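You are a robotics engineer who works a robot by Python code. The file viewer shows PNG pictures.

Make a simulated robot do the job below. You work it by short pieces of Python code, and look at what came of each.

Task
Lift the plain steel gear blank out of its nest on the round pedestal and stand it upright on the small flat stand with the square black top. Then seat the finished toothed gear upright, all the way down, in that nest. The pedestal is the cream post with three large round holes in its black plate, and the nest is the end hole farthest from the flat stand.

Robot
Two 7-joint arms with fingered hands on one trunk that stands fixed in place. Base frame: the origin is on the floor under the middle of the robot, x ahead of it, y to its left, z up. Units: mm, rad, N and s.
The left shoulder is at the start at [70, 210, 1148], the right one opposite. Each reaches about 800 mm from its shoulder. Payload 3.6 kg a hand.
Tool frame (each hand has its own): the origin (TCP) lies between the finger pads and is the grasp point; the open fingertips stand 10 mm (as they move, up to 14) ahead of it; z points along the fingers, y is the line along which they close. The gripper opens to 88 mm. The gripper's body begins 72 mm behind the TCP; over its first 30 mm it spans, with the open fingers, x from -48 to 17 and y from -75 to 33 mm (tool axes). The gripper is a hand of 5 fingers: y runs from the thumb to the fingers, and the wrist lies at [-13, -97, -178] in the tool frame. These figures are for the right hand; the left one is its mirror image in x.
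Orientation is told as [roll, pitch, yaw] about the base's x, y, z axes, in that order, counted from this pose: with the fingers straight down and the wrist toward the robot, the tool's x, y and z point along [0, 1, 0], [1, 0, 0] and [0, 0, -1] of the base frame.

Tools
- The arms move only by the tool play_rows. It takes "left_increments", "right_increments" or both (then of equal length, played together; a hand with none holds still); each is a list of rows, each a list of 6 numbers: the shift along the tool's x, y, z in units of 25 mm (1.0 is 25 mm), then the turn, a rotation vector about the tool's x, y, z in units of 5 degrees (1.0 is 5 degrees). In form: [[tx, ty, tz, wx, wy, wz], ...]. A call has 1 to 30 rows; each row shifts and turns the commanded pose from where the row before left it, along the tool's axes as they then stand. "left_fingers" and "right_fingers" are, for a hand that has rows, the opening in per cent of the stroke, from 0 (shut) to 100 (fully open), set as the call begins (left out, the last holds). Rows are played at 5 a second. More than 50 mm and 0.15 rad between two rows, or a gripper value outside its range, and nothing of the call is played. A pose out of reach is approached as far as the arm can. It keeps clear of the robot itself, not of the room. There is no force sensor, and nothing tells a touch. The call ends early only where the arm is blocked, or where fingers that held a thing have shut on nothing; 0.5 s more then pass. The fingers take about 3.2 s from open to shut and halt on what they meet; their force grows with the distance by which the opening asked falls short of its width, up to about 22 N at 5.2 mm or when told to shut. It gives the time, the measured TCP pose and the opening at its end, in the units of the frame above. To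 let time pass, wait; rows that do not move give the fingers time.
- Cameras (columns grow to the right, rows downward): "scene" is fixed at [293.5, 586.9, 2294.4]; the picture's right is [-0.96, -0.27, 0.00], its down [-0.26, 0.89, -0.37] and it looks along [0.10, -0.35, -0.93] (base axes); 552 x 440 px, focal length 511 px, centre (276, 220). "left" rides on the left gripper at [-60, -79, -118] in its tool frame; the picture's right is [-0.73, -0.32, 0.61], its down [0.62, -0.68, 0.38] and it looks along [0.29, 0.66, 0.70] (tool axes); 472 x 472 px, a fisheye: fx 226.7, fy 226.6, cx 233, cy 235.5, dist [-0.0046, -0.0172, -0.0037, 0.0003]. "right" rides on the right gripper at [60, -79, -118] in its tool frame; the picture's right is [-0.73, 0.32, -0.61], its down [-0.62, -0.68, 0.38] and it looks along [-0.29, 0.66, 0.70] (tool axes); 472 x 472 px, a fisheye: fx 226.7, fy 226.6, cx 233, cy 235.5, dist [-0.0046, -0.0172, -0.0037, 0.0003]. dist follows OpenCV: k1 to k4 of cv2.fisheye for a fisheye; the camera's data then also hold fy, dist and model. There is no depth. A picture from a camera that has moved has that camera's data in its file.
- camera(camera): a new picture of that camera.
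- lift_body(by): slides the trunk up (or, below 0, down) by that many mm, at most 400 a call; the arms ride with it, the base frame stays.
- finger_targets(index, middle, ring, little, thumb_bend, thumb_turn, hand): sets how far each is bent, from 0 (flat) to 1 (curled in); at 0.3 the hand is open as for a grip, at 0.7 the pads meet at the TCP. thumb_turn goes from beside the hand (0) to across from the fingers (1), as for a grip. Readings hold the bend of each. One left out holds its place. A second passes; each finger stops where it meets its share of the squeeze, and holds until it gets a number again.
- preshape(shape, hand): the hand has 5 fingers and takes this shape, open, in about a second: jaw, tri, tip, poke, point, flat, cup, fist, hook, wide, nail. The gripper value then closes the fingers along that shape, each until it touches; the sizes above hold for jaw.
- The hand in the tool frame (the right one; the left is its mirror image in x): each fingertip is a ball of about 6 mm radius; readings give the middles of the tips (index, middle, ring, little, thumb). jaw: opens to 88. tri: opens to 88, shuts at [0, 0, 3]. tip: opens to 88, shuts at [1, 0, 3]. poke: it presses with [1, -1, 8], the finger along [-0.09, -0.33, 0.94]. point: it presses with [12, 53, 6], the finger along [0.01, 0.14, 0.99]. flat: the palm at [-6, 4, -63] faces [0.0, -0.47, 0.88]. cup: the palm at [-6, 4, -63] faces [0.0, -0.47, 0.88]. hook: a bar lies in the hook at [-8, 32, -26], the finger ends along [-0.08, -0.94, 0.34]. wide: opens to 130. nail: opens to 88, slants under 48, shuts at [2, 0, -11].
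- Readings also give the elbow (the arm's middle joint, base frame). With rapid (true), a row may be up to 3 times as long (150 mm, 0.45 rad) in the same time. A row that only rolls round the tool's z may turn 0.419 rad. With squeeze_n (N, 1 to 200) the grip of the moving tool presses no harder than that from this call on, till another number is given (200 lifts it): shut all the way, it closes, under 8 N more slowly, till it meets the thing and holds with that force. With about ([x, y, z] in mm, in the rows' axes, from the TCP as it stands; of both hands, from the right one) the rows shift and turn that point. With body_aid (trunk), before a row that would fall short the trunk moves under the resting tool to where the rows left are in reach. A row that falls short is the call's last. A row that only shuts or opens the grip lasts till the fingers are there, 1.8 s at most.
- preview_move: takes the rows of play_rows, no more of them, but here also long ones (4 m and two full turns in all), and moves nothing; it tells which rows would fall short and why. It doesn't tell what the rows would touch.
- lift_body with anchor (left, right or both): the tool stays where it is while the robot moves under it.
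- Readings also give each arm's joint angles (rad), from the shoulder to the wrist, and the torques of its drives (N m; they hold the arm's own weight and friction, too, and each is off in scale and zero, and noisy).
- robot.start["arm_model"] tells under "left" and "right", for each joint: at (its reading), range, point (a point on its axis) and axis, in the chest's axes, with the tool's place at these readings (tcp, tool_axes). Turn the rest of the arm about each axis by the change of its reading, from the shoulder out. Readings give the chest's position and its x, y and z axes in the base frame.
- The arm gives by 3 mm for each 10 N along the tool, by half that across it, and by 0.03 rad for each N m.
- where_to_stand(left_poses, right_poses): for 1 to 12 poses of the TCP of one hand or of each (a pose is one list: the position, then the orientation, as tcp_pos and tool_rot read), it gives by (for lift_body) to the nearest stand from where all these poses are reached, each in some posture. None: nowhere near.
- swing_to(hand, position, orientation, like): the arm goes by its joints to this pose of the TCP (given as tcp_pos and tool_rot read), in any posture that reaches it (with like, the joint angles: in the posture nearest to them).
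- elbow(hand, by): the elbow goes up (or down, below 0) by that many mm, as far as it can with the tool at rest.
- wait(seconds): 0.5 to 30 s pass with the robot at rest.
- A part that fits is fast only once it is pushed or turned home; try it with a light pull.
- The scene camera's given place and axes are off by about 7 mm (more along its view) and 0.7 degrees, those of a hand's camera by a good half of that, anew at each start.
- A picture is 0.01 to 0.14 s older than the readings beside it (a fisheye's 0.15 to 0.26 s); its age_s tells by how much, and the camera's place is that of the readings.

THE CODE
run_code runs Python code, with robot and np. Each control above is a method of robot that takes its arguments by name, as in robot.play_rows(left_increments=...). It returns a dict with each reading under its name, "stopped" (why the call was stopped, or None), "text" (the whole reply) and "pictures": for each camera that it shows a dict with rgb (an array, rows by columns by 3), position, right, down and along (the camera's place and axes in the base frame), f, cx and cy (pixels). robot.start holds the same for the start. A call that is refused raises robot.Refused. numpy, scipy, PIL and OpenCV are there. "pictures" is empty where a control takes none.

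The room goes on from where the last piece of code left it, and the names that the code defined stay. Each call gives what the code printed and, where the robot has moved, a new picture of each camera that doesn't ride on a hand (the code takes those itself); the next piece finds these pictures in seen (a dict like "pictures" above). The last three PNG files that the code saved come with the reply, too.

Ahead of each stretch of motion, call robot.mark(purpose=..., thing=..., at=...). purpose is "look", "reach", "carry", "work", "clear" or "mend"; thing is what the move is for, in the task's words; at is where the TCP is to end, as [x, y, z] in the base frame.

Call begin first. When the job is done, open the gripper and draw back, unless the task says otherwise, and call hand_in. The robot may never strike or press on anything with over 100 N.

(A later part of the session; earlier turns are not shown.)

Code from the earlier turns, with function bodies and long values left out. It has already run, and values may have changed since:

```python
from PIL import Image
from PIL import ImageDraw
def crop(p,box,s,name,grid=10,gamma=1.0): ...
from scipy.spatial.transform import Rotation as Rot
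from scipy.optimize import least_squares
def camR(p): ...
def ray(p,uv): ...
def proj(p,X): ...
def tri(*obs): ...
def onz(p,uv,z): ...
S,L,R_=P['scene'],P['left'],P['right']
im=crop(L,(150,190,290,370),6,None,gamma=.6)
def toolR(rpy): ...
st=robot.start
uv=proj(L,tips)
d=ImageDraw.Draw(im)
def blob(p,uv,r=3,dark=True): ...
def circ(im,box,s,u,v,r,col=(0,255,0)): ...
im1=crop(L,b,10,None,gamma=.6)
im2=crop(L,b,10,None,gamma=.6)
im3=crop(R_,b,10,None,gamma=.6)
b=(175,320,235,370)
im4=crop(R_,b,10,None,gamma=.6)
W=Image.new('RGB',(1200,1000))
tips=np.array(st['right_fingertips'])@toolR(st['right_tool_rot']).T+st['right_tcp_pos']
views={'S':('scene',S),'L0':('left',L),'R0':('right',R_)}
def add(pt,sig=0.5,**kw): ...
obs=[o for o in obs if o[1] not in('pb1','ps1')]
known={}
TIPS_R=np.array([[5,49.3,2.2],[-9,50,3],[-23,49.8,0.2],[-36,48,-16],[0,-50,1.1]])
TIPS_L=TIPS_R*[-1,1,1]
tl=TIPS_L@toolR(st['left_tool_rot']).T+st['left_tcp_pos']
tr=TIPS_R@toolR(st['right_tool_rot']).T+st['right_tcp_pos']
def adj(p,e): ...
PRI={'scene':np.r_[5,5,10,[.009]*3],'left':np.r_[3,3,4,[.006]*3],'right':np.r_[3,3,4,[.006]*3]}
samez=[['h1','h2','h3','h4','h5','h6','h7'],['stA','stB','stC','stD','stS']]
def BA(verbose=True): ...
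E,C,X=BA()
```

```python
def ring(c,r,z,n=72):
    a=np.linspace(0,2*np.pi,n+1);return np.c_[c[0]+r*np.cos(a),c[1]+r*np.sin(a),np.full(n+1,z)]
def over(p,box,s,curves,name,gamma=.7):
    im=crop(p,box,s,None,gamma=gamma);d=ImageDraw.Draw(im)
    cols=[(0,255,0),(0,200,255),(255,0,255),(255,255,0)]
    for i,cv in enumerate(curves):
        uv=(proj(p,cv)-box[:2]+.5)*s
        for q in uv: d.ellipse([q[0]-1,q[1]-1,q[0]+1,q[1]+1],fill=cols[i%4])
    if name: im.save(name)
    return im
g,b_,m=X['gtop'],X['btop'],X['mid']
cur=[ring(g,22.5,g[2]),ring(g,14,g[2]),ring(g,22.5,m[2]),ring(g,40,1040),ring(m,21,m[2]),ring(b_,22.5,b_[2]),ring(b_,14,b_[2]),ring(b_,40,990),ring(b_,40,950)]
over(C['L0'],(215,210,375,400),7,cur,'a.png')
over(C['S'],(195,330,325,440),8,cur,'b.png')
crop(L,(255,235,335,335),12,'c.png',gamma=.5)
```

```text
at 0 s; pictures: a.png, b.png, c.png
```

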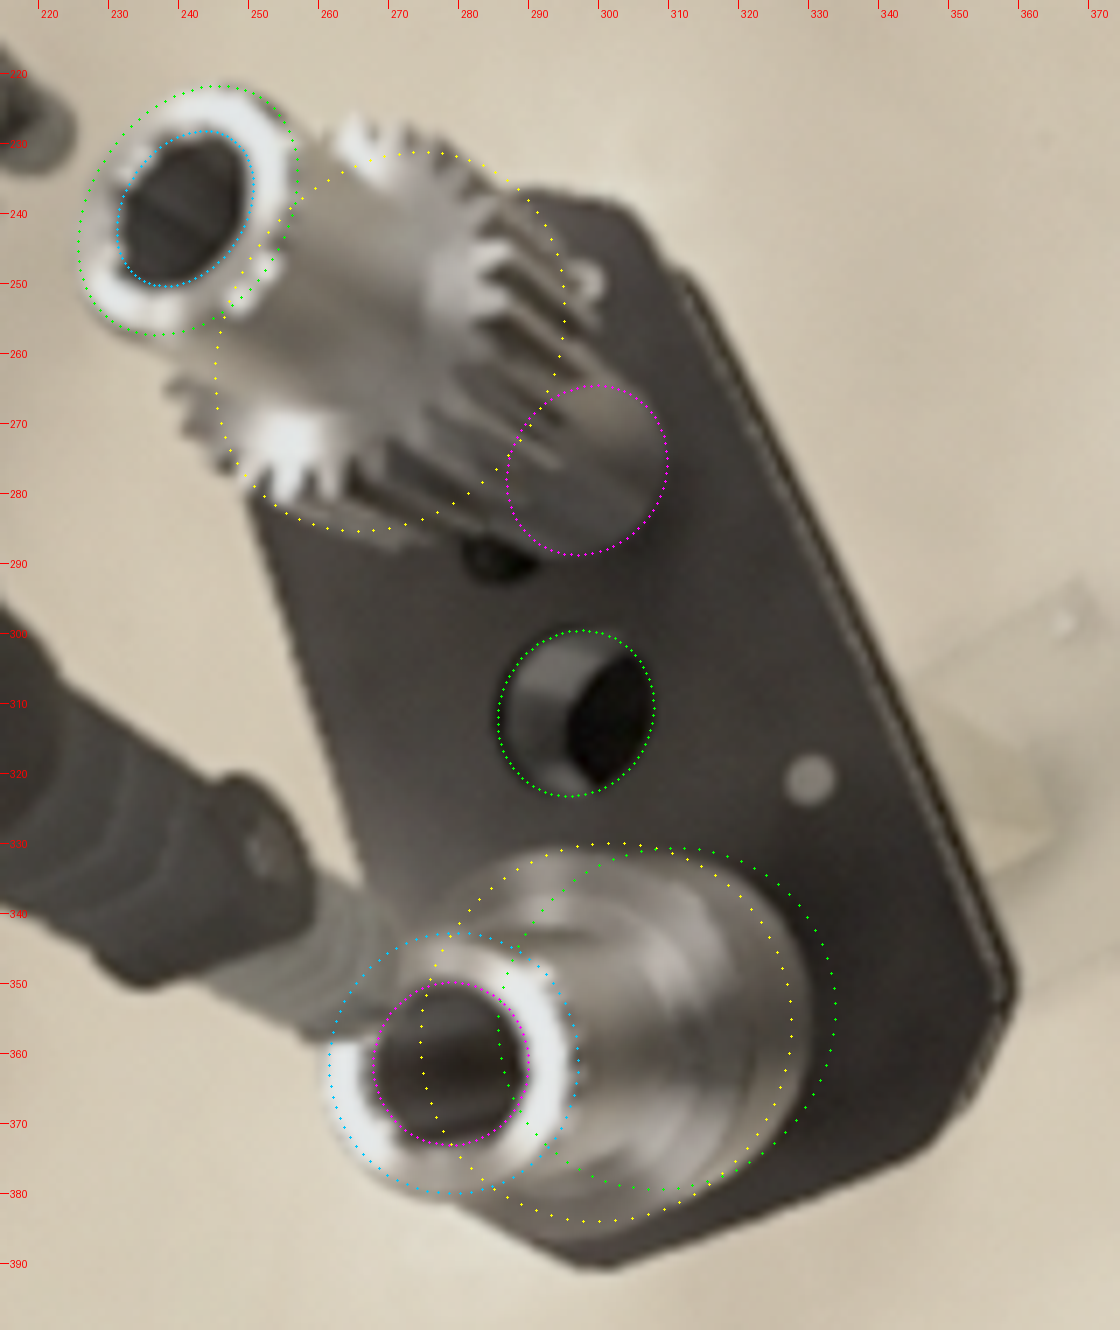

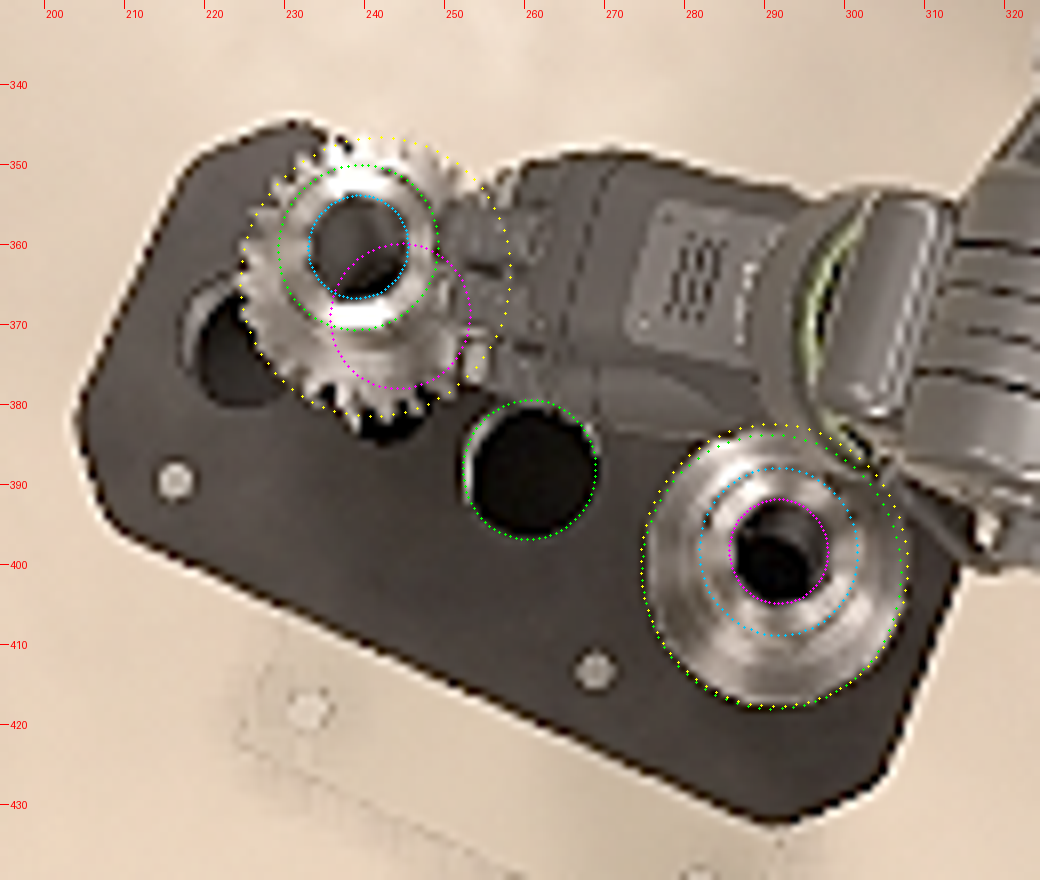

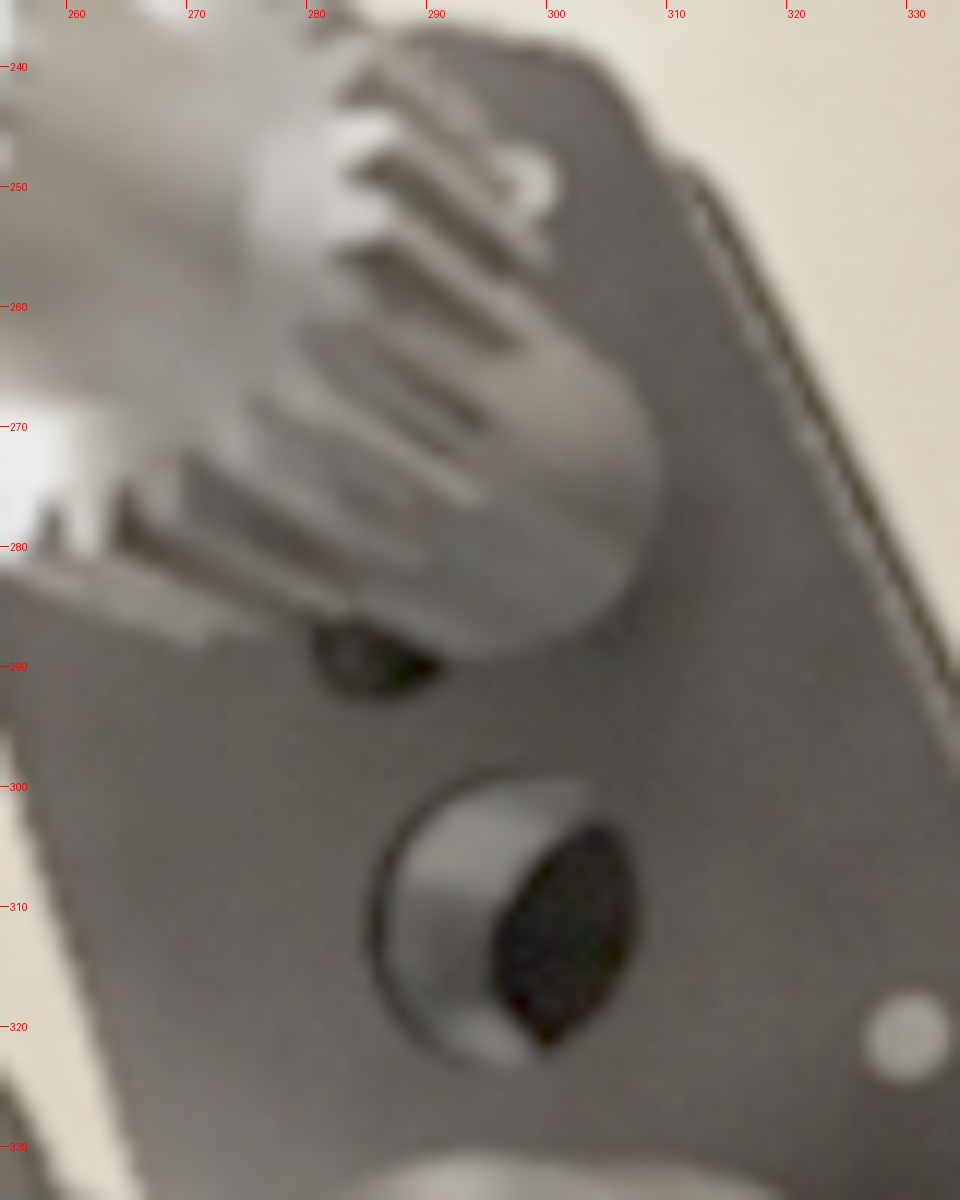

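```python
R0m=np.array([[0,1,0],[1,0,0],[0,0,-1.]]).T
def rpy(Rm): return Rot.from_matrix(Rm@R0m.T).as_euler('xyz')
def gripR(az,th):
    az,th=np.radians([az,th]);h=np.array([np.cos(az),np.sin(az),0]);dn=np.array([0,0,-1.])
    z=np.sin(th)*h+np.cos(th)*dn; x=np.sin(th)*dn-np.cos(th)*h
    return np.array([x,np.cross(z,x),z]).T
AM=st['arm_model']
def FK(q,hand='left',full=False):
    m=AM[hand];Rm=np.eye(3);t=np.zeros(3);pts=[]
    for i in range(7):
        a=np.array(m['axis'][i]);a=a/np.linalg.norm(a);p=np.array(m['point'][i])
        pts.append(Rm@p+t)
        Ri=Rot.from_rotvec(a*(q[i]-m['at'][i])).as_matrix()
        t=Rm@(p-Ri@p)+t;Rm=Rm@Ri
    out=(Rm@np.array(m['tcp'])+t,Rm@np.array(m['tool_axes']).T)
    return out+(np.array(pts),) if full else out
stand=np.mean([X[k] for k in['stA','stB','stC','stD']],0);print(stand)
sh=np.array([70,210,0.]);u=(stand-sh)*[1,1,0];D=np.linalg.norm(u);u/=D;azs=np.degrees(np.arctan2(u[1],u[0]));print(D,azs)
for th in [0,30,45,60,75,90]:
    w=gripR(0,th)@np.array([-13,97,178.]);az=azs-np.degrees(np.arctan2(w[1],w[0]))
    for back in [0,10,20,30,45]:
        p=stand-u*back+[0,0,160]
        r=robot.where_to_stand(left_poses=[list(map(float,np.r_[p,rpy(gripR(az,th))]))])
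        print(th,round(az),back,round(np.hypot(*w[:2])),r['text'].replace('\n',' ')[:150])
for th in [0,45,90]:
    for yaw in [0,.6,1.2,1.8]:
        Rm=Rot.from_euler('z',yaw).as_matrix()@R0m@Rot.from_euler('y',np.radians(th)).as_matrix()
        r=robot.where_to_stand(right_poses=[list(map(float,np.r_[291,511,1038,rpy(Rm)]))]);print('R',th,yaw,r['text'][:80].replace('\n',' '))
```

```text
[ 773.56 -166.45  892.57]
797.9395977144541 -28.149360179850103
0 -111 0 98 by: None
0 -111 10 98 by: None
0 -111 20 98 by: None
0 -111 30 98 by: None
0 -111 45 98 by: None
30 -72 0 140 by: None
30 -72 10 140 by: None
30 -72 20 140 by: None
30 -72 30 140 by: None
30 -72 45 140 by: None
45 -64 0 166 by: None
45 -64 10 166 by: None
45 -64 20 166 by: None
45 -64 30 166 by: None
45 -64 45 166 by: None
60 -59 0 188 by: None
60 -59 10 188 by: None
60 -59 20 188 by: None
60 -59 30 188 by: None
60 -59 45 188 by: 0.0
75 -57 0 200 by: None
75 -57 10 200 by: None
75 -57 20 200 by: None
75 -57 30 200 by: -100.0
75 -57 45 200 by: 0.0
90 -57 0 203 by: None
90 -57 10 203 by: None
90 -57 20 203 by: None
90 -57 30 203 by: -100.0
90 -57 45 203 by: -100.0
R 0 0 by: None
R 0 0.6 by: None
R 0 1.2 by: None
R 0 1.8 by: None
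R 45 0 by: None
R 45 0.6 by: None
R 45 1.2 by: None
R 45 1.8 by: None
R 90 0 by: None
R 90 0.6 by: None
R 90 1.2 by: None
R 90 1.8 by: None
at 0 s; pictures: scene
```

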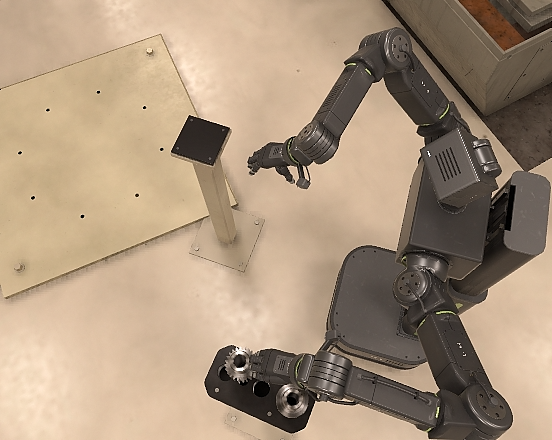

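```python
def fl(a): return [float(x) for x in a]
for th in [65,75,85]:
  for az in [-52,-57,-62,-67,-72]:
    out=[]
    for (dx,dy) in [(-15,10),(-20,15),(-25,15),(-25,25),(-30,20)]:
        p=stand+[dx,dy,160]
        r=robot.where_to_stand(left_poses=[fl(np.r_[p,rpy(gripR(az,th))])]); out.append(r.get('by'))
    print(th,az,out)
def rows_from(p0,Ra,poses):
    rows=[]
    for p,Rb in poses:
        rows.append(fl(np.r_[Ra.T@(np.array(p)-p0)/25,np.degrees(Rot.from_matrix(Ra.T@Rb).as_rotvec())/5]))
        p0,Ra=np.array(p,float),Rb
    return rows
pL=np.array(st['left_tcp_pos']);RL=toolR(st['left_tool_rot']);pR=np.array(st['right_tcp_pos']);RR=toolR(st['right_tool_rot'])
for az in [-10,-30,-50]:
    Rg=gripR(az,75);pg=np.array([291.5,511,1040])
    poses=[(pg-Rg[:,2]*50+[0,0,60],Rg),(pg-Rg[:,2]*30+[0,0,10],Rg),(pg,Rg),(pg+[0,0,75],Rg),([320,370,1115],Rg),([520,130,1090],gripR(-50,75)),(stand+[-28,20,185],gripR(-60,75)),(stand+[-28,20,160],gripR(-60,75))]
    rr=rows_from(pR,RR,[([450,-330,1200],RR)]*len(poses))
    r=robot.preview_move(left_increments=rows_from(pL,RL,poses),right_increments=rr)
    print(az,r['text'],[k for k in r])
```

```text
65 -52 [None, None, None, None, None]
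65 -57 [None, None, None, None, 0.0]
65 -62 [None, None, None, None, None]
65 -67 [None, None, None, None, None]
65 -72 [None, None, None, None, None]
75 -52 [None, None, None, 0.0, 0.0]
75 -57 [None, None, -100.0, 0.0, 0.0]
75 -62 [None, None, None, 0.0, 0.0]
75 -67 [None, None, None, -100.0, 0.0]
75 -72 [None, None, None, None, None]
85 -52 [None, None, -100.0, -100.0, -100.0]
85 -57 [None, -100.0, -100.0, -100.0, -100.0]
85 -62 [None, None, -100.0, -100.0, -100.0]
85 -67 [None, None, -100.0, -100.0, -100.0]
85 -72 [None, None, None, None, -100.0]
-10 left hand would fall short: row 1, 2, 3, 4, 5, 6, 7, 8 (row 1: joint 2, 6 at its end (1 is at the shoulder); short by 30.0 mm and 0.401 rad; another posture of the arm reaches the last pose; with body_aid the robot looks for a place from which the rows are in reach)
left fingertips at the last pose, as now bent (base frame): [[788.0, -125.0, 1058.0], [788.0, -123.0, 1044.0], [784.0, -117.0, 1031.0], [773.0, -102.0, 1023.0], [701.0, -173.0, 1053.0]]
right fingertips at the last pose, as now bent (base frame): [[497.0, -327.0, 1199.0], [498.0, -341.0, 1198.0], [498.0, -355.0, 1201.0], [496.0, -368.0, 1217.0], [398.0, -332.0, 1200.0]] ['stopped', 'text', 'left hand would fall short', 'left fingertips at the last pose, as now bent (base frame)', 'right fingertips at the last pose, as now bent (base frame)', 'pictures']
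-30 left hand would fall short: row 1, 2, 3, 4, 5, 6, 7, 8 (row 1: joint 2, 6 at its end (1 is at the shoulder); short by 13.0 mm and 0.14 rad; another posture of the arm reaches the last pose; with body_aid the robot looks for a place from which the rows are in reach)
left fingertips at the last pose, as now bent (base frame): [[788.0, -125.0, 1058.0], [787.0, -123.0, 1044.0], [784.0, -117.0, 1031.0], [773.0, -102.0, 1023.0], [701.0, -173.0, 1053.0]]
right fingertips at the last pose, as now bent (base frame): [[497.0, -327.0, 1199.0], [498.0, -341.0, 1198.0], [498.0, -355.0, 1201.0], [496.0, -368.0, 1217.0], [398.0, -332.0, 1200.0]] ['stopped', 'text', 'left hand would fall short', 'left fingertips at the last pose, as now bent (base frame)', 'right fingertips at the last pose, as now bent (base frame)', 'pictures']
-50 left hand would fall short: row 6, 7, 8 (row 6: joint 4 at its end (1 is at the shoulder); short by 315.0 mm and 0.0 rad; another posture of the arm reaches the last pose; with body_aid the robot looks for a place from which the rows are in reach)
left fingertips at the last pose, as now bent (base frame): [[788.0, -125.0, 1058.0], [788.0, -123.0, 1044.0], [784.0, -117.0, 1031.0], [773.0, -102.0, 1023.0], [701.0, -173.0, 1053.0]]
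right fingertips at the last pose, as now bent (base frame): [[497.0, -327.0, 1199.0], [498.0, -341.0, 1198.0], [498.0, -355.0, 1201.0], [496.0, -368.0, 1217.0], [398.0, -332.0, 1200.0]] ['stopped', 'text', 'left hand would fall short', 'left fingertips at the last pose, as now bent (base frame)', 'right fingertips at the last pose, as now bent (base frame)', 'pictures']
at 0 s; pictures: scene
```

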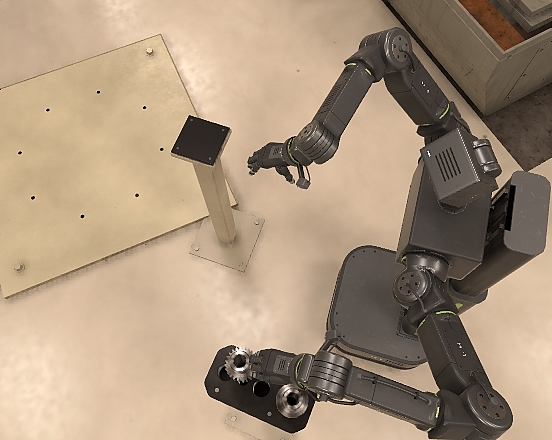

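```python
rng=np.array(AM['left']['range']);chest=np.array([3.9,3.0,1144.6])
def IK(p,Rm,q0,lift=0):
    mid=rng.mean(1);hw=(rng[:,1]-rng[:,0])/2
    def f(q):
        a,B=FK(q)
        return np.r_[(a+chest+[0,0,lift]-p),300*Rot.from_matrix(B@Rm.T).as_rotvec(),1.5*((q-mid)/hw)**6*np.array([1,1,1,0,1,1,1]),0.1*(q-q0)]
    s=least_squares(f,np.clip(q0,rng[:,0]+1e-3,rng[:,1]-1e-3),bounds=(rng[:,0],rng[:,1]))
    return s.x,np.linalg.norm(s.fun[:6])
def trace(poses,q,lift=0):
    for p,Rm in poses:
        q,e=IK(np.array(p,float),Rm,q,lift);pts=FK(q,full=True)[2]+chest+[0,0,lift]
        print(np.round(p),q,'err %.1f'%e,'marg %.2f'%np.min(np.r_[q-rng[:,0],rng[:,1]-q]),'elb',pts[3].round(),'wr',pts[5].round())
q0=np.array(AM['left']['at'])
for az in [-50,-62]:
    th=75
    Rg=gripR(az,th);pg=np.array([291.5,511,1040])
    poses=[(pg-Rg[:,2]*50+[0,0,60],Rg),(pg-Rg[:,2]*30+[0,0,10],Rg),(pg,Rg),(pg+[0,0,75],Rg),([325,440,1180],gripR(az,th)),([400,355,1200],gripR(-55,th)),([510,240,1180],gripR(-52,th)),([630,70,1130],gripR(-54,th)),(stand+[-27,20,190],gripR(-57,th)),(stand+[-27,20,160],gripR(-57,th))]
    trace(poses,q0)
    rr=rows_from(pR,RR,[([450,-330,1200],RR)]*len(poses))
    r=robot.preview_move(left_increments=rows_from(pL,RL,poses),right_increments=rr)
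    print(az,r['text'][:400])
    r=robot.preview_move(left_increments=rows_from(pL,RL,poses))
    print(az,r['text'][:400])
```

```text
[ 260.  548. 1113.] [ 2.11  2.46 -1.57  1.84  2.29 -1.08  0.48] err 0.0 marg 0.11 elb [-116.  428. 1034.] wr [  74.  620. 1147.]
[ 273.  533. 1058.] [ 1.99  2.5  -1.75  1.89  2.42 -0.9   0.25] err 0.0 marg 0.07 elb [-135.  418. 1048.] wr [  86.  605. 1092.]
[ 292.  511. 1040.] [ 1.94  2.49 -1.83  1.97  2.46 -0.76  0.2 ] err 0.0 marg 0.07 elb [-137.  419. 1057.] wr [ 105.  583. 1074.]
[ 292.  511. 1115.] [ 2.1   2.45 -1.62  2.    2.22 -0.95  0.59] err 0.0 marg 0.11 elb [-116.  429. 1034.] wr [ 105.  583. 1149.]
[ 325  440 1180] [ 2.18  2.34 -1.51  2.23  1.96 -0.93  1.07] err 0.0 marg 0.23 elb [ -86.  452. 1036.] wr [ 138.  512. 1214.]
[ 400  355 1200] [ 1.95  2.05 -1.47  2.33  1.73 -0.65  1.44] err 0.0 marg 0.18 elb [ -37.  497. 1105.] wr [ 220.  443. 1234.]
[ 510  240 1180] [ 0.52  1.27 -0.13  2.35  0.83 -0.94  2.15] err 0.0 marg 0.16 elb [ 145.  503. 1078.] wr [ 326.  318. 1214.]
[ 630   70 1130] [ 1.01  0.6  -0.79  1.96  0.32 -1.08  2.19] err 0.0 marg 0.33 elb [ 307.  368. 1021.] wr [ 449.  155. 1164.]
[ 747. -146. 1083.] [ 1.27 -0.12 -1.04  0.9   0.06 -0.68  2.32] err 0.0 marg 0.28 elb [ 365.  151. 1070.] wr [ 570.  -52. 1117.]
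[ 747. -146. 1053.] [ 1.2  -0.13 -1.02  0.87 -0.02 -0.63  2.34] err 0.0 marg 0.27 elb [ 359.  147. 1052.] wr [ 570.  -52. 1087.]
-50 left hand would fall short: row 8, 9, 10 (row 8: joint 2, 5 at its end (1 is at the shoulder); short by 148.0 mm and 0.017 rad; another posture of the arm reaches the last pose; with body_aid the robot looks for a place from which the rows are in reach)
left fingertips at the last pose, as now bent (base frame): [[788.0, -123.0, 1058.0], [787.0, -120.0, 1044.0], [784.0, -115.0, 1031.0], [772.0, -1
-50 left hand would fall short: row 8, 9, 10 (row 8: joint 2, 5 at its end (1 is at the shoulder); short by 148.0 mm and 0.017 rad; another posture of the arm reaches the last pose; with body_aid the robot looks for a place from which the rows are in reach)
left fingertips at the last pose, as now bent (base frame): [[788.0, -123.0, 1058.0], [787.0, -120.0, 1044.0], [784.0, -115.0, 1031.0], [772.0, -1
[ 269.  554. 1113.] [ 2.01  2.3  -1.61  1.63  2.5  -1.23  0.26] err 0.0 marg 0.18 elb [ -93.  459. 1066.] wr [ 101.  663. 1147.]
[ 278.  537. 1058.] [ 2.09  2.37 -1.78  1.7   2.46 -1.16  0.17] err 0.0 marg 0.20 elb [ -98.  446. 1041.] wr [ 110.  646. 1092.]
[ 292.  511. 1040.] [ 2.1   2.4  -1.85  1.8   2.44 -1.06  0.17] err 0.0 marg 0.16 elb [-103.  439. 1033.] wr [ 124.  620. 1074.]
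[ 292.  511. 1115.] [ 2.11  2.34 -1.65  1.83  2.39 -1.13  0.4 ] err 0.0 marg 0.23 elb [ -92.  452. 1045.] wr [ 124.  620. 1149.]
[ 325  440 1180] [ 2.17  2.26 -1.54  2.07  2.22 -1.02  0.8 ] err 0.0 marg 0.31 elb [ -70.  467. 1049.] wr [ 157.  549. 1214.]
[ 400  355 1200] [ 1.95  2.05 -1.46  2.33  1.73 -0.64  1.44] err 0.0 marg 0.18 elb [ -37.  497. 1106.] wr [ 220.  443. 1234.]
[ 510  240 1180] [ 0.52  1.27 -0.13  2.35  0.83 -0.94  2.15] err 0.0 marg 0.16 elb [ 145.  503. 1078.] wr [ 326.  318. 1214.]
[ 630   70 1130] [ 1.01  0.6  -0.79  1.96  0.32 -1.08  2.19] err 0.0 marg 0.33 elb [ 307.  368. 1021.] wr [ 449.  155. 1164.]
[ 747. -146. 1083.] [ 1.27 -0.12 -1.04  0.9   0.06 -0.68  2.32] err 0.0 marg 0.28 elb [ 365.  151. 1070.] wr [ 570.  -52. 1117.]
[ 747. -146. 1053.] [ 1.2  -0.13 -1.02  0.87 -0.02 -0.63  2.34] err 0.0 marg 0.27 elb [ 359.  147. 1052.] wr [ 570.  -52. 1087.]
-62 left hand would fall short: row 8, 9, 10 (row 8: joint 2, 5 at its end (1 is at the shoulder); short by 148.0 mm and 0.017 rad; another posture of the arm reaches the last pose; with body_aid the robot looks for a place from which the rows are in reach)
left fingertips at the last pose, as now bent (base frame): [[788.0, -123.0, 1058.0], [787.0, -120.0, 1044.0], [784.0, -115.0, 1031.0], [772.0, -1
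-62 left hand would fall short: row 8, 9, 10 (row 8: joint 2, 5 at its end (1 is at the shoulder); short by 148.0 mm and 0.017 rad; another posture of the arm reaches the last pose; with body_aid the robot looks for a place from which the rows are in reach)
left fingertips at the last pose, as now bent (base frame): [[788.0, -123.0, 1058.0], [787.0, -120.0, 1044.0], [784.0, -115.0, 1031.0], [772.0, -1
at 0 s; pictures: scene
```

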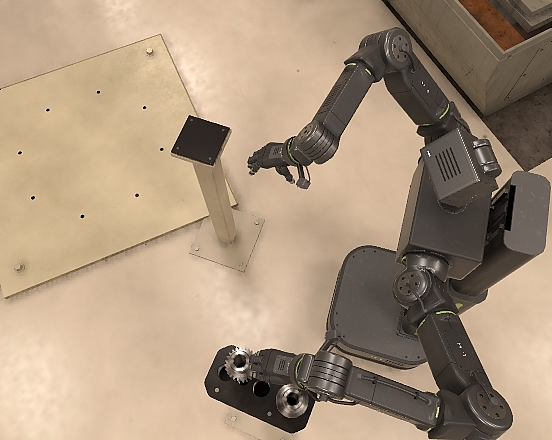

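```python
for q4 in [0.04,0.2,0.4,0.6,0.7,0.8,0.9]:
    q=q0.copy();q[3]=q4;pts=FK(q,full=True)[2];print(q4,np.linalg.norm(pts[5]-pts[1]).round())
Rg=gripR(-58,75);pg=np.array([291.5,511,1040])
pre=pg-Rg[:,2]*35+[0,0,70]
qpre,e=IK(pre,Rg,np.array([2.0,2.3,-1.6,1.63,2.5,-1.23,0.26]));print(pre,qpre,e)
for s in np.linspace(0,1,11):
    q=q0+(qpre-q0)*s;a,B,pts=FK(q,full=True);a=a+chest
    T=TIPS_L@B.T+a
    print(round(s,1),a.round(),'lowest tip',T[:,2].min().round(),'d gear',np.linalg.norm(T-X['gtop'],axis=1).min().round(),'d blank',np.linalg.norm(T-X['btop'],axis=1).min().round(),(pts[3]+chest).round(),(pts[5]+chest).round())
print(proj(C['S'],np.array([[-100,450,1040],[110,640,1100],[100,700,1050]])))
```

```text
0.04 599.0
0.2 601.0
0.4 598.0
0.6 589.0
0.7 582.0
0.8 574.0
0.9 564.0
[ 273.58  539.67 1119.06] [ 2.07  2.36 -1.59  1.76  2.4  -1.15  0.39] 0.007193215172698452
0.0 [ 337.  458. 1186.] lowest tip 1183.0 d gear 84.0 d blank 137.0 [ -43.  460. 1286.] [ 240.  470. 1363.]
0.1 [ 323.  474. 1189.] lowest tip 1185.0 d gear 97.0 d blank 135.0 [ -61.  460. 1270.] [ 216.  494. 1360.]
0.2 [ 309.  488. 1189.] lowest tip 1184.0 d gear 110.0 d blank 133.0 [ -77.  459. 1251.] [ 192.  517. 1352.]
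0.3 [ 296.  501. 1186.] lowest tip 1180.0 d gear 123.0 d blank 131.0 [ -91.  459. 1230.] [ 169.  539. 1340.]
0.4 [ 285.  513. 1181.] lowest tip 1175.0 d gear 135.0 d blank 129.0 [-102.  458. 1207.] [ 147.  559. 1323.]
0.5 [ 275.  522. 1174.] lowest tip 1167.0 d gear 145.0 d blank 121.0 [-110.  457. 1183.] [ 128.  578. 1302.]
0.6 [ 269.  530. 1165.] lowest tip 1154.0 d gear 152.0 d blank 113.0 [-115.  456. 1157.] [ 112.  595. 1277.]
0.7 [ 265.  536. 1154.] lowest tip 1140.0 d gear 155.0 d blank 104.0 [-117.  454. 1130.] [ 101.  609. 1249.]
0.8 [ 264.  539. 1142.] lowest tip 1123.0 d gear 156.0 d blank 94.0 [-115.  453. 1103.] [  95.  621. 1218.]
0.9 [ 267.  541. 1130.] lowest tip 1105.0 d gear 152.0 d blank 84.0 [-109.  451. 1076.] [  94.  631. 1186.]
1.0 [ 274.  540. 1119.] lowest tip 1088.0 d gear 145.0 d blank 74.0 [-100.  449. 1050.] [  99.  637. 1153.]
[[465.29 421.8 ]
 [360.3  486.23]
 [355.41 515.81]]
at 0 s; pictures: none, as the robot has not moved
```

```python
def show(r,h='left'):
    print('t',r['time_s'],'stopped',r['stopped'])
    for k in ['tcp_pos','tool_rot','width','bend','fingertips','joint angles','joint torques','elbow']: print(' ',k,r[h+'_'+k])
    print('  chest',r['chest position'])
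    extra=[k for k in r if k not in st]
    for k in extra: print('  ',k,r[k])
robot.mark(purpose='reach',thing='plain steel gear blank',at=fl(pg))
r=robot.preshape(shape='tri',hand='left')
r=robot.swing_to(hand='left',position=fl(pre),orientation=fl(rpy(Rg)),like=fl(qpre));show(r)
last=r
def snap(name,cam='left'):
    p=robot.camera(camera=cam)['pictures'][cam];views[name]=(cam,p);return p
def big(p,name,s=2):
    im=Image.fromarray(p['rgb']);im.resize((im.width*s,im.height*s),Image.LANCZOS).save(name)
L1=snap('L1');big(L1,'a.png');r1=r
```

```text
t 3.7 stopped None
  tcp_pos [272.5, 539.9, 1119.2]
  tool_rot [-1.309, 0.002, 0.556]
  width 86.6
  bend [0.31, 0.3, 0.95, 0.96, 0.3, 0.97]
  fingertips [[-6.3, 49.7, 1.8], [7.5, 49.4, 2.5], [21.1, -6.5, -45.5], [30.8, -6.7, -51.4], [-0.3, -49.7, 1.2]]
  joint angles [1.588, 2.358, -1.548, 1.761, 2.857, -0.974, 0.028]
  joint torques [-4.29, 0.27, 6.78, 0.27, 0.56, 0.01, -0.03]
  elbow [-125.5, 447.6, 1142.1]
  chest [1.6, 1.1, 1145.8]
at 4 s; pictures: scene, a.png
```

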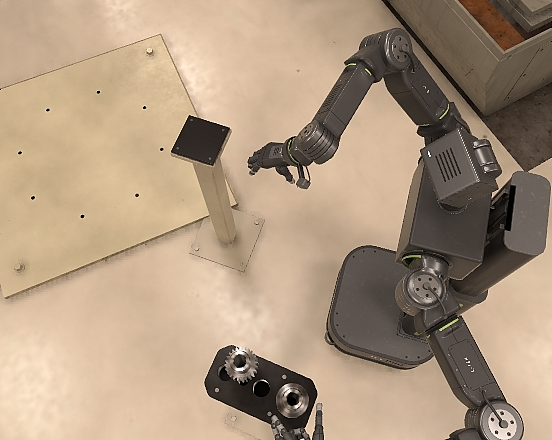

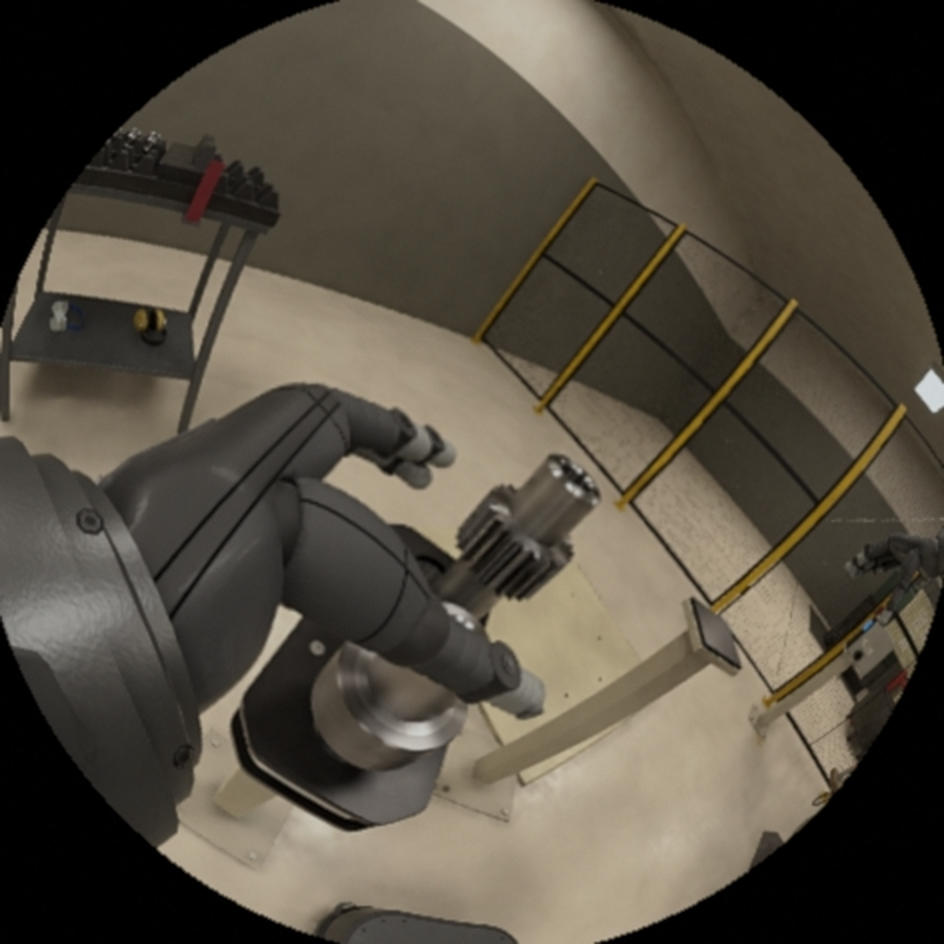

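```python
def avg(cam,n=6):
    ps=[robot.camera(camera=cam)['pictures'][cam] for i in range(n)]
    p=dict(ps[-1]);p['rgb']=np.mean([q['rgb'] for q in ps],0).round().astype(np.uint8);return p
S1=avg('scene');L1=avg('left');views['L1']=('left',L1)
C1=adj(L1,E['left']);CS1=adj(S1,E['scene'])
cur=[ring(g,22.5,g[2]),ring(g,14,g[2]),ring(g,41,1058),ring(g,41,1018),ring(b_,22.5,b_[2]),ring(b_,39,1008),ring(b_,39,968),ring(b_,22.5,1008)]
over(C1,(140,215,320,400),6,cur,'a.png')
crop(L1,(105,215,320,425),5,'b.png',gamma=.65)
crop(S1,(195,330,335,440),8,'c.png',gamma=.7)
Rt=toolR(r1['left_tool_rot']);pt=np.array(r1['left_tcp_pos'])
for uv in [(200,262),(212,268),(226,280),(218,295)]:
    o,d=ray(C1,uv);o=Rt.T@(o-pt);d=Rt.T@d
    print(uv,o+d*(21-o[0])/d[0])
```

```text
(200, 262) [21.   36.27  2.11]
(212, 268) [21.   35.3  16.27]
(226, 280) [21.   27.2  31.28]
(218, 295) [21.    6.64 11.57]
at 4 s; pictures: a.png, b.png, c.png
```

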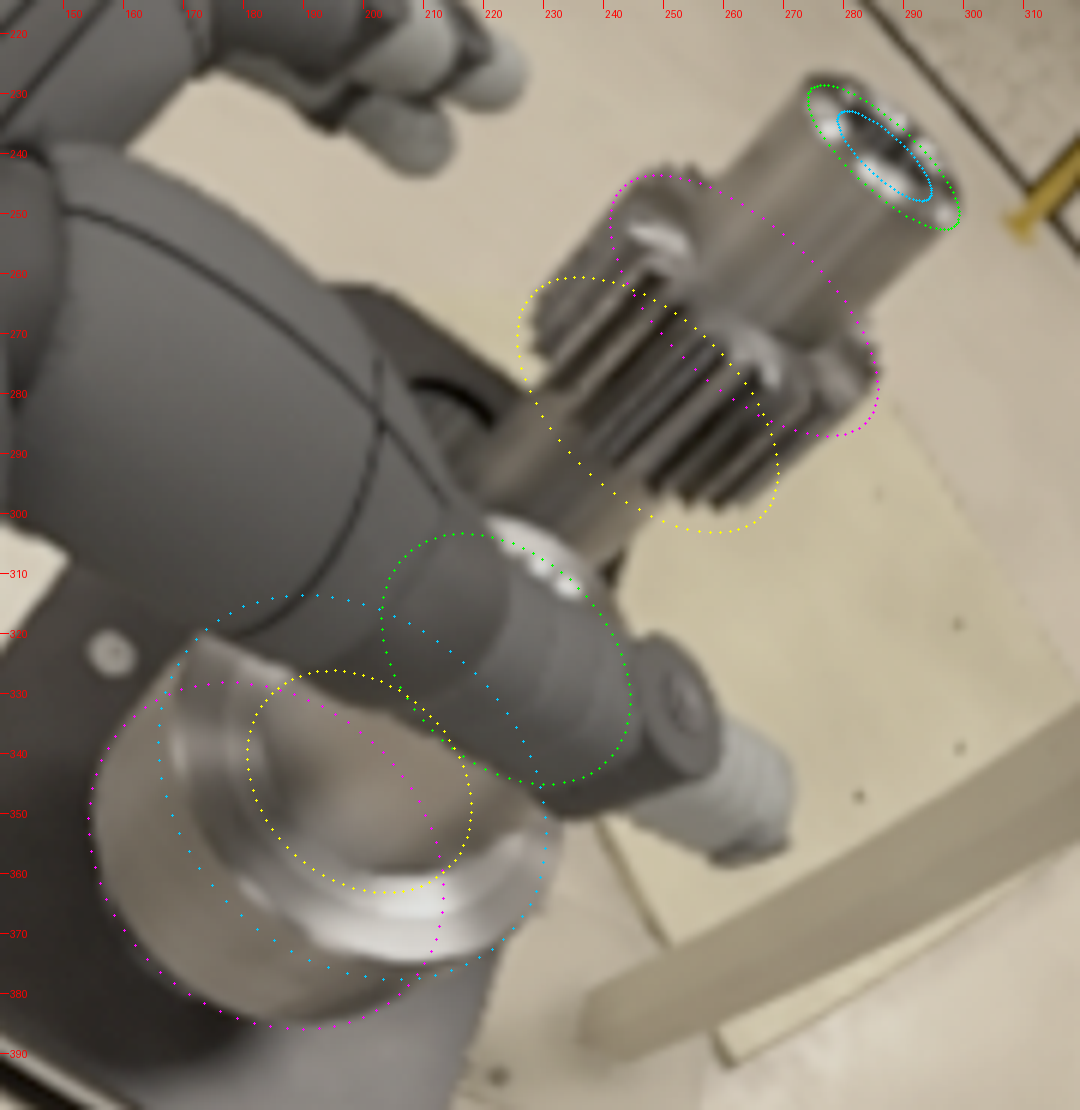

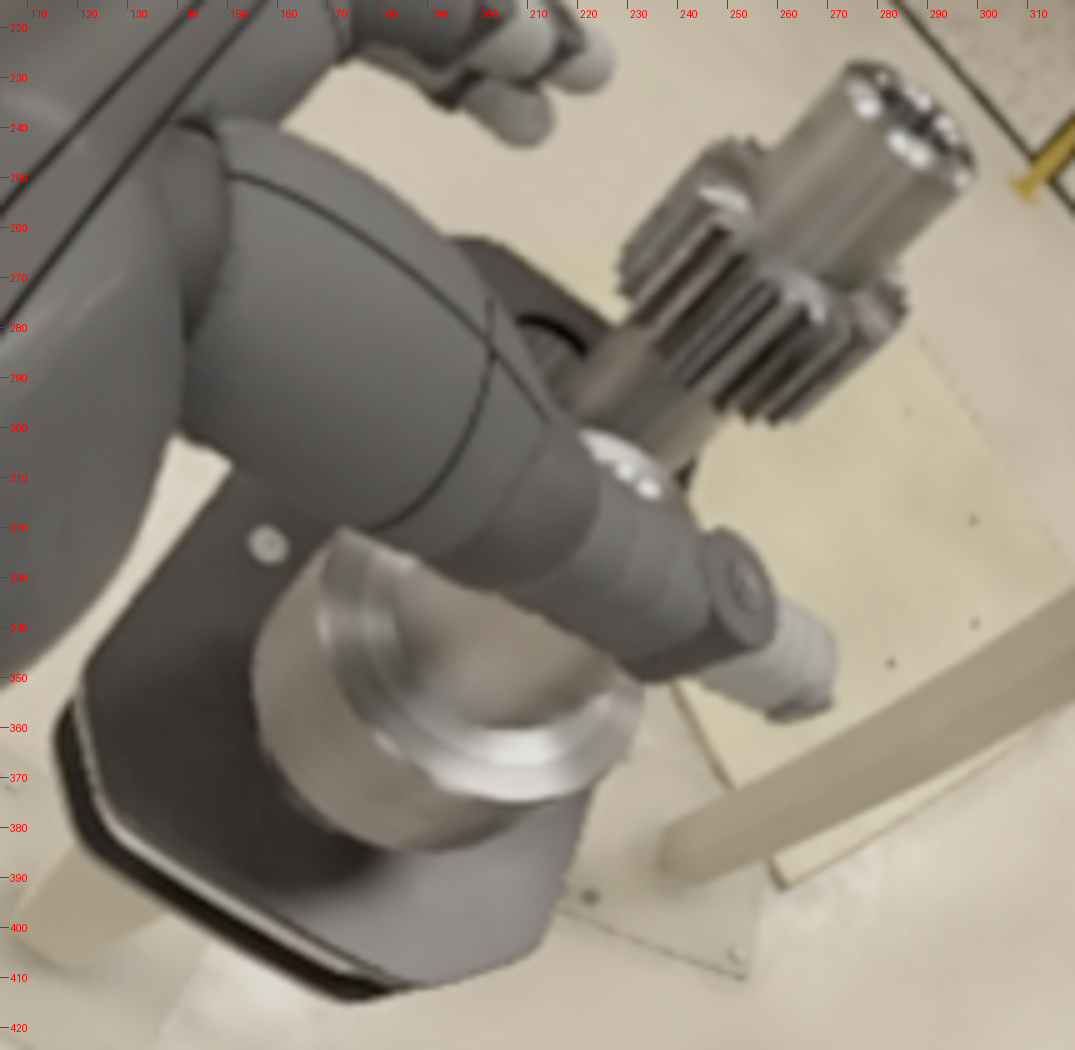

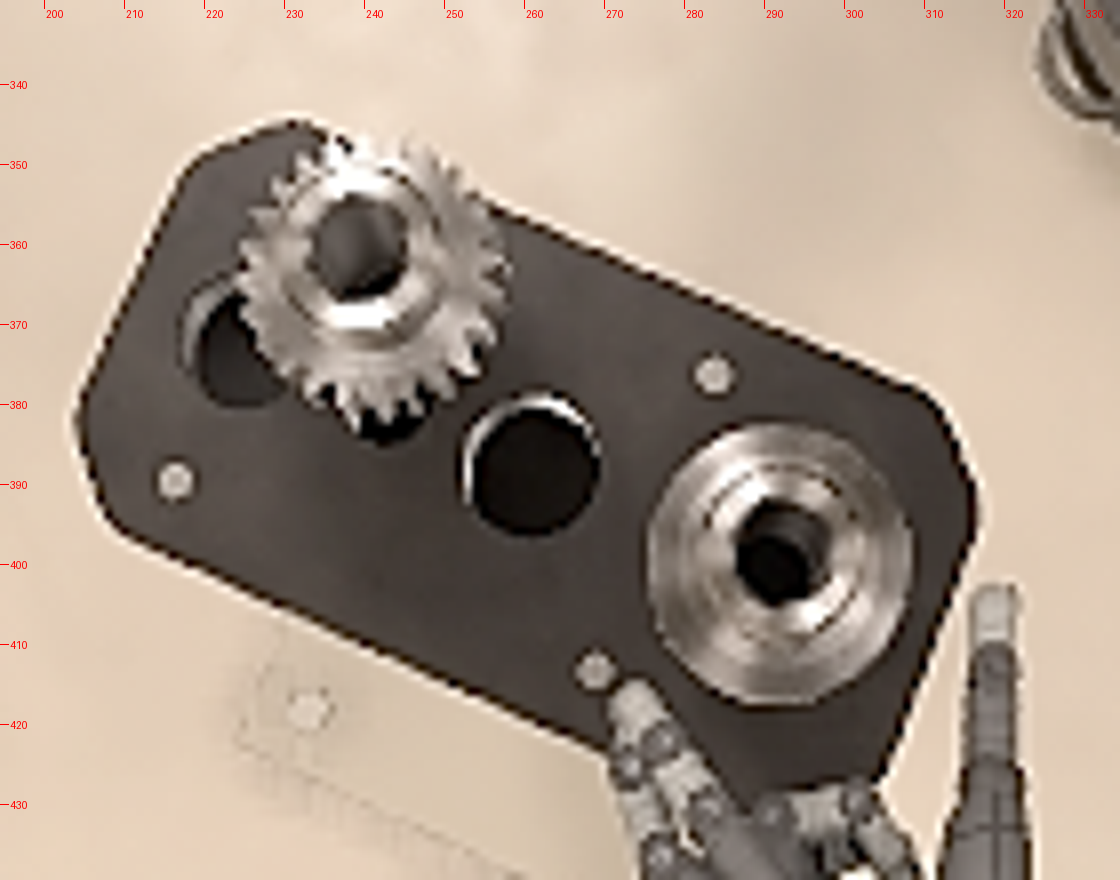

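```python
for k in ['h1','h2','h3','h4','h5','h6','h7','sb2','sb3','stA','stB','stC','stD']: print(k,proj(C1,X[k]))
add('ps1',.3,L0=blob(L,(330,321),6,False),S=blob(S1,(283.7,376.3),4,False))
add('ps2',.3,L1=blob(L1,(158,323.3),6,False),S=blob(S,(268.7,413.3),4,False))
add('gtop',.6,L1=(286.5,239.6))
add('h3',.4,L1=blob(L1,(282.7,347.2)));add('h7',.4,L1=blob(L1,(299,318.4)));add('h8',.4,L1=blob(L1,(299.4,339)),S=blob(S,(144.3,107.3)))
samez[0].append('h8');samez.append(['ps1','ps2','mid'])
add('sb3',.8,L1=(222.5,393.8));add('sb2',.8,L1=(251.7,405.5))
tl1=np.array([[-6.5,49.5,2],[7.5,49.6,2.7],[0,-50,1.1]])@Rt.T+pt
known.update(u0=tl1[0],u1=tl1[1],u4=tl1[2])
add('u0',.9,L1=(220.2,226));add('u1',.9,L1=(208,237));add('u4',1.5,L1=(261.7,347.5));add('u4',.8,S=(318.7,405));add('u0',.8,S=(273.8,417))
E,C,X=BA()
for uv in [(296,427.5),(302,427.5),(291,428)]:
    o,d=ray(C['S'],uv);o=Rt.T@(o-pt);d=Rt.T@d;print(uv,o+d*(21-o[0])/d[0])
for uv in [(318.7,405),(318.3,412),(318,425),(317,438),(273.8,417),(276,424),(280,432)]:
    o,d=ray(C['S'],uv);o=Rt.T@(o-pt);d=Rt.T@d;print(uv,o+d*((0 if uv[0]>300 else -7)-o[0])/d[0])
crop(L1,(325,285,390,350),12,'a.png')
```

```text
h1 [[241.23 303.7 ]]
h2 [[256.72 332.43]]
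h3 [[282.78 347.03]]
h4 [[246.61 283.93]]
h5 [[265.21 282.8 ]]
h6 [[285.53 296.58]]
h7 [[299.25 318.33]]
sb2 [[251.21 404.91]]
sb3 [[223.15 393.56]]
stA [[351.85 321.68]]
stB [[345.29 297.83]]
stC [[363.09 311.33]]
stD [[370.13 334.13]]
cost 18.928019696192937
scene [-2.74 -4.06  5.04] [ 0.79 -0.42  0.17]
left [ 3.92 -1.04  1.33] [ 0.16  0.27 -0.22]
right [-2.14 -2.4   3.77] [-0.3   0.18 -0.04]
b1 [1648.06  245.32   44.96] [14.45  4.8  17.28] [('S', 0.2), ('L0', 0.3), ('R0', 0.5)]
b2 [2224.1 -458.    57.8] [91.67 34.57 61.15] [('L0', 0.0), ('R0', 0.0)]
btop [ 290.89  511.08 1058.72] [0.91 1.14 2.62] [('S', 0.3), ('L0', 0.1)]
gtop [ 426.33  468.35 1107.55] [1.01 0.61 1.  ] [('S', 0.2), ('L0', 0.2), ('L1', 0.3)]
h1 [1474.87  -72.25   29.42] [ 9.37  4.71 10.74] [('S', 0.1), ('L0', 0.1), ('R0', 0.1)]
h2 [1263.18 -248.33   29.42] [ 7.93  5.56 10.75] [('S', 0.0), ('L0', 0.0), ('R0', 0.1)]
h3 [1238.68 -522.96   29.41] [ 7.93  7.21 10.75] [('S', 0.1), ('L0', 0.1), ('L1', 0.2)]
h4 [1749.26  -97.18   29.42] [11.39  5.09 10.74] [('S', 0.1), ('L0', 0.1), ('R0', 0.2)]
h5 [1926.69 -310.36   29.42] [12.84  6.49 10.75] [('S', 0.1), ('L0', 0.1), ('R0', 0.2)]
h6 [1902.34 -583.85   29.42] [12.69  8.12 10.75] [('S', 0.0), ('L0', 0.1)]
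h7 [1690.27 -761.07   29.41] [11.18  9.06 10.75] [('S', 0.0), ('L0', 0.0), ('L1', 0.1)]
h8 [1415.87 -735.96   29.42] [ 9.42  8.78 10.75] [('L1', 0.2), ('S', 0.1)]
mid [371.51 500.93 933.62] [1.19 1.08 2.01] [('S', 0.5), ('L0', 0.4)]
ps1 [324.04 458.53 933.67] [0.94 0.81 2.01] [('L0', 0.0), ('S', 0.1)]
ps2 [335.79 553.29 933.72] [1.16 0.75 1.96] [('L1', 0.1), ('S', 0.1)]
sb1 [892.78 -69.03  18.59] [ 8.39  6.59 20.02] [('S', 0.2), ('L0', 0.1), ('R0', 0.2)]
sb2 [ 660.78 -278.82    5.6 ] [ 5.66  8.5  17.91] [('S', 0.1), ('L0', 0.2), ('R0', 0.1), ('L1', 0.5)]
sb3 [671.56 -54.05  19.18] [ 5.97  6.54 17.71] [('S', 0.2), ('L0', 0.2), ('R0', 0.2), ('L1', 0.2)]
sc3 [647.14 -23.74   5.08] [ 7.06  7.69 27.21] [('S', 0.1), ('L0', 0.2), ('R0', 0.3)]
stA [705.61 -91.48 892.19] [2.78 2.46 3.39] [('S', 0.4), ('L0', 0.3), ('R0', 0.3)]
stB [ 849.26 -102.56  892.2 ] [3.59 3.09 3.39] [('S', 0.2), ('L0', 0.3)]
stC [ 840.31 -245.94  892.21] [3.79 3.9  3.4 ] [('S', 0.0), ('L0', 0.0)]
stD [ 696.64 -234.24  892.21] [3.07 3.65 3.39] [('S', 0.1), ('L0', 0.1)]
stS [ 723.96 -111.77  892.24] [2.7  2.34 3.39] [('S', 0.2), ('R0', 0.2)]
[('tl0', 'L0', array([-0.1, -0.9])), ('tl1', 'L0', array([ 0.3, -1.3])), ('tl2', 'L0', array([ 0.7, -0.1])), ('tl4', 'L0', array([-0.4, -1.2])), ('tr0', 'R0', array([-0.2, -0.2])), ('tr1', 'R0', array([ 0.2, -0.6])), ('tr2', 'R0', array([-0.5,  0.5])), ('tr4', 'R0', array([ 0.7, -0.3])), ('tr0', 'S', array([-0.2,  0.3])), ('tr4', 'S', array([-0.3, -0.4])), ('u0', 'L1', array([-0.4,  1.2])), ('u1', 'L1', array([0.3, 1.2])), ('u4', 'L1', array([-0.3,  0.9])), ('u4', 'S', array([0.5, 0.6])), ('u0', 'S', array([0.6, 0.9]))]
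(296, 427.5) [ 21.    10.23 -22.51]
(302, 427.5) [ 21.    -2.13 -26.16]
(291, 428) [ 21.    20.84 -20.44]
(318.7, 405) [  0.   -49.47   2.59]
(318.3, 412) [  0.   -44.07 -11.15]
(318, 425) [  0.   -35.16 -36.38]
(317, 438) [  0.   -25.12 -60.48]
(273.8, 417) [-7.   50.22  4.04]
(276, 424) [ -7.    49.49 -11.13]
(280, 432) [ -7.    45.67 -29.04]
at 4 s; pictures: a.png
```

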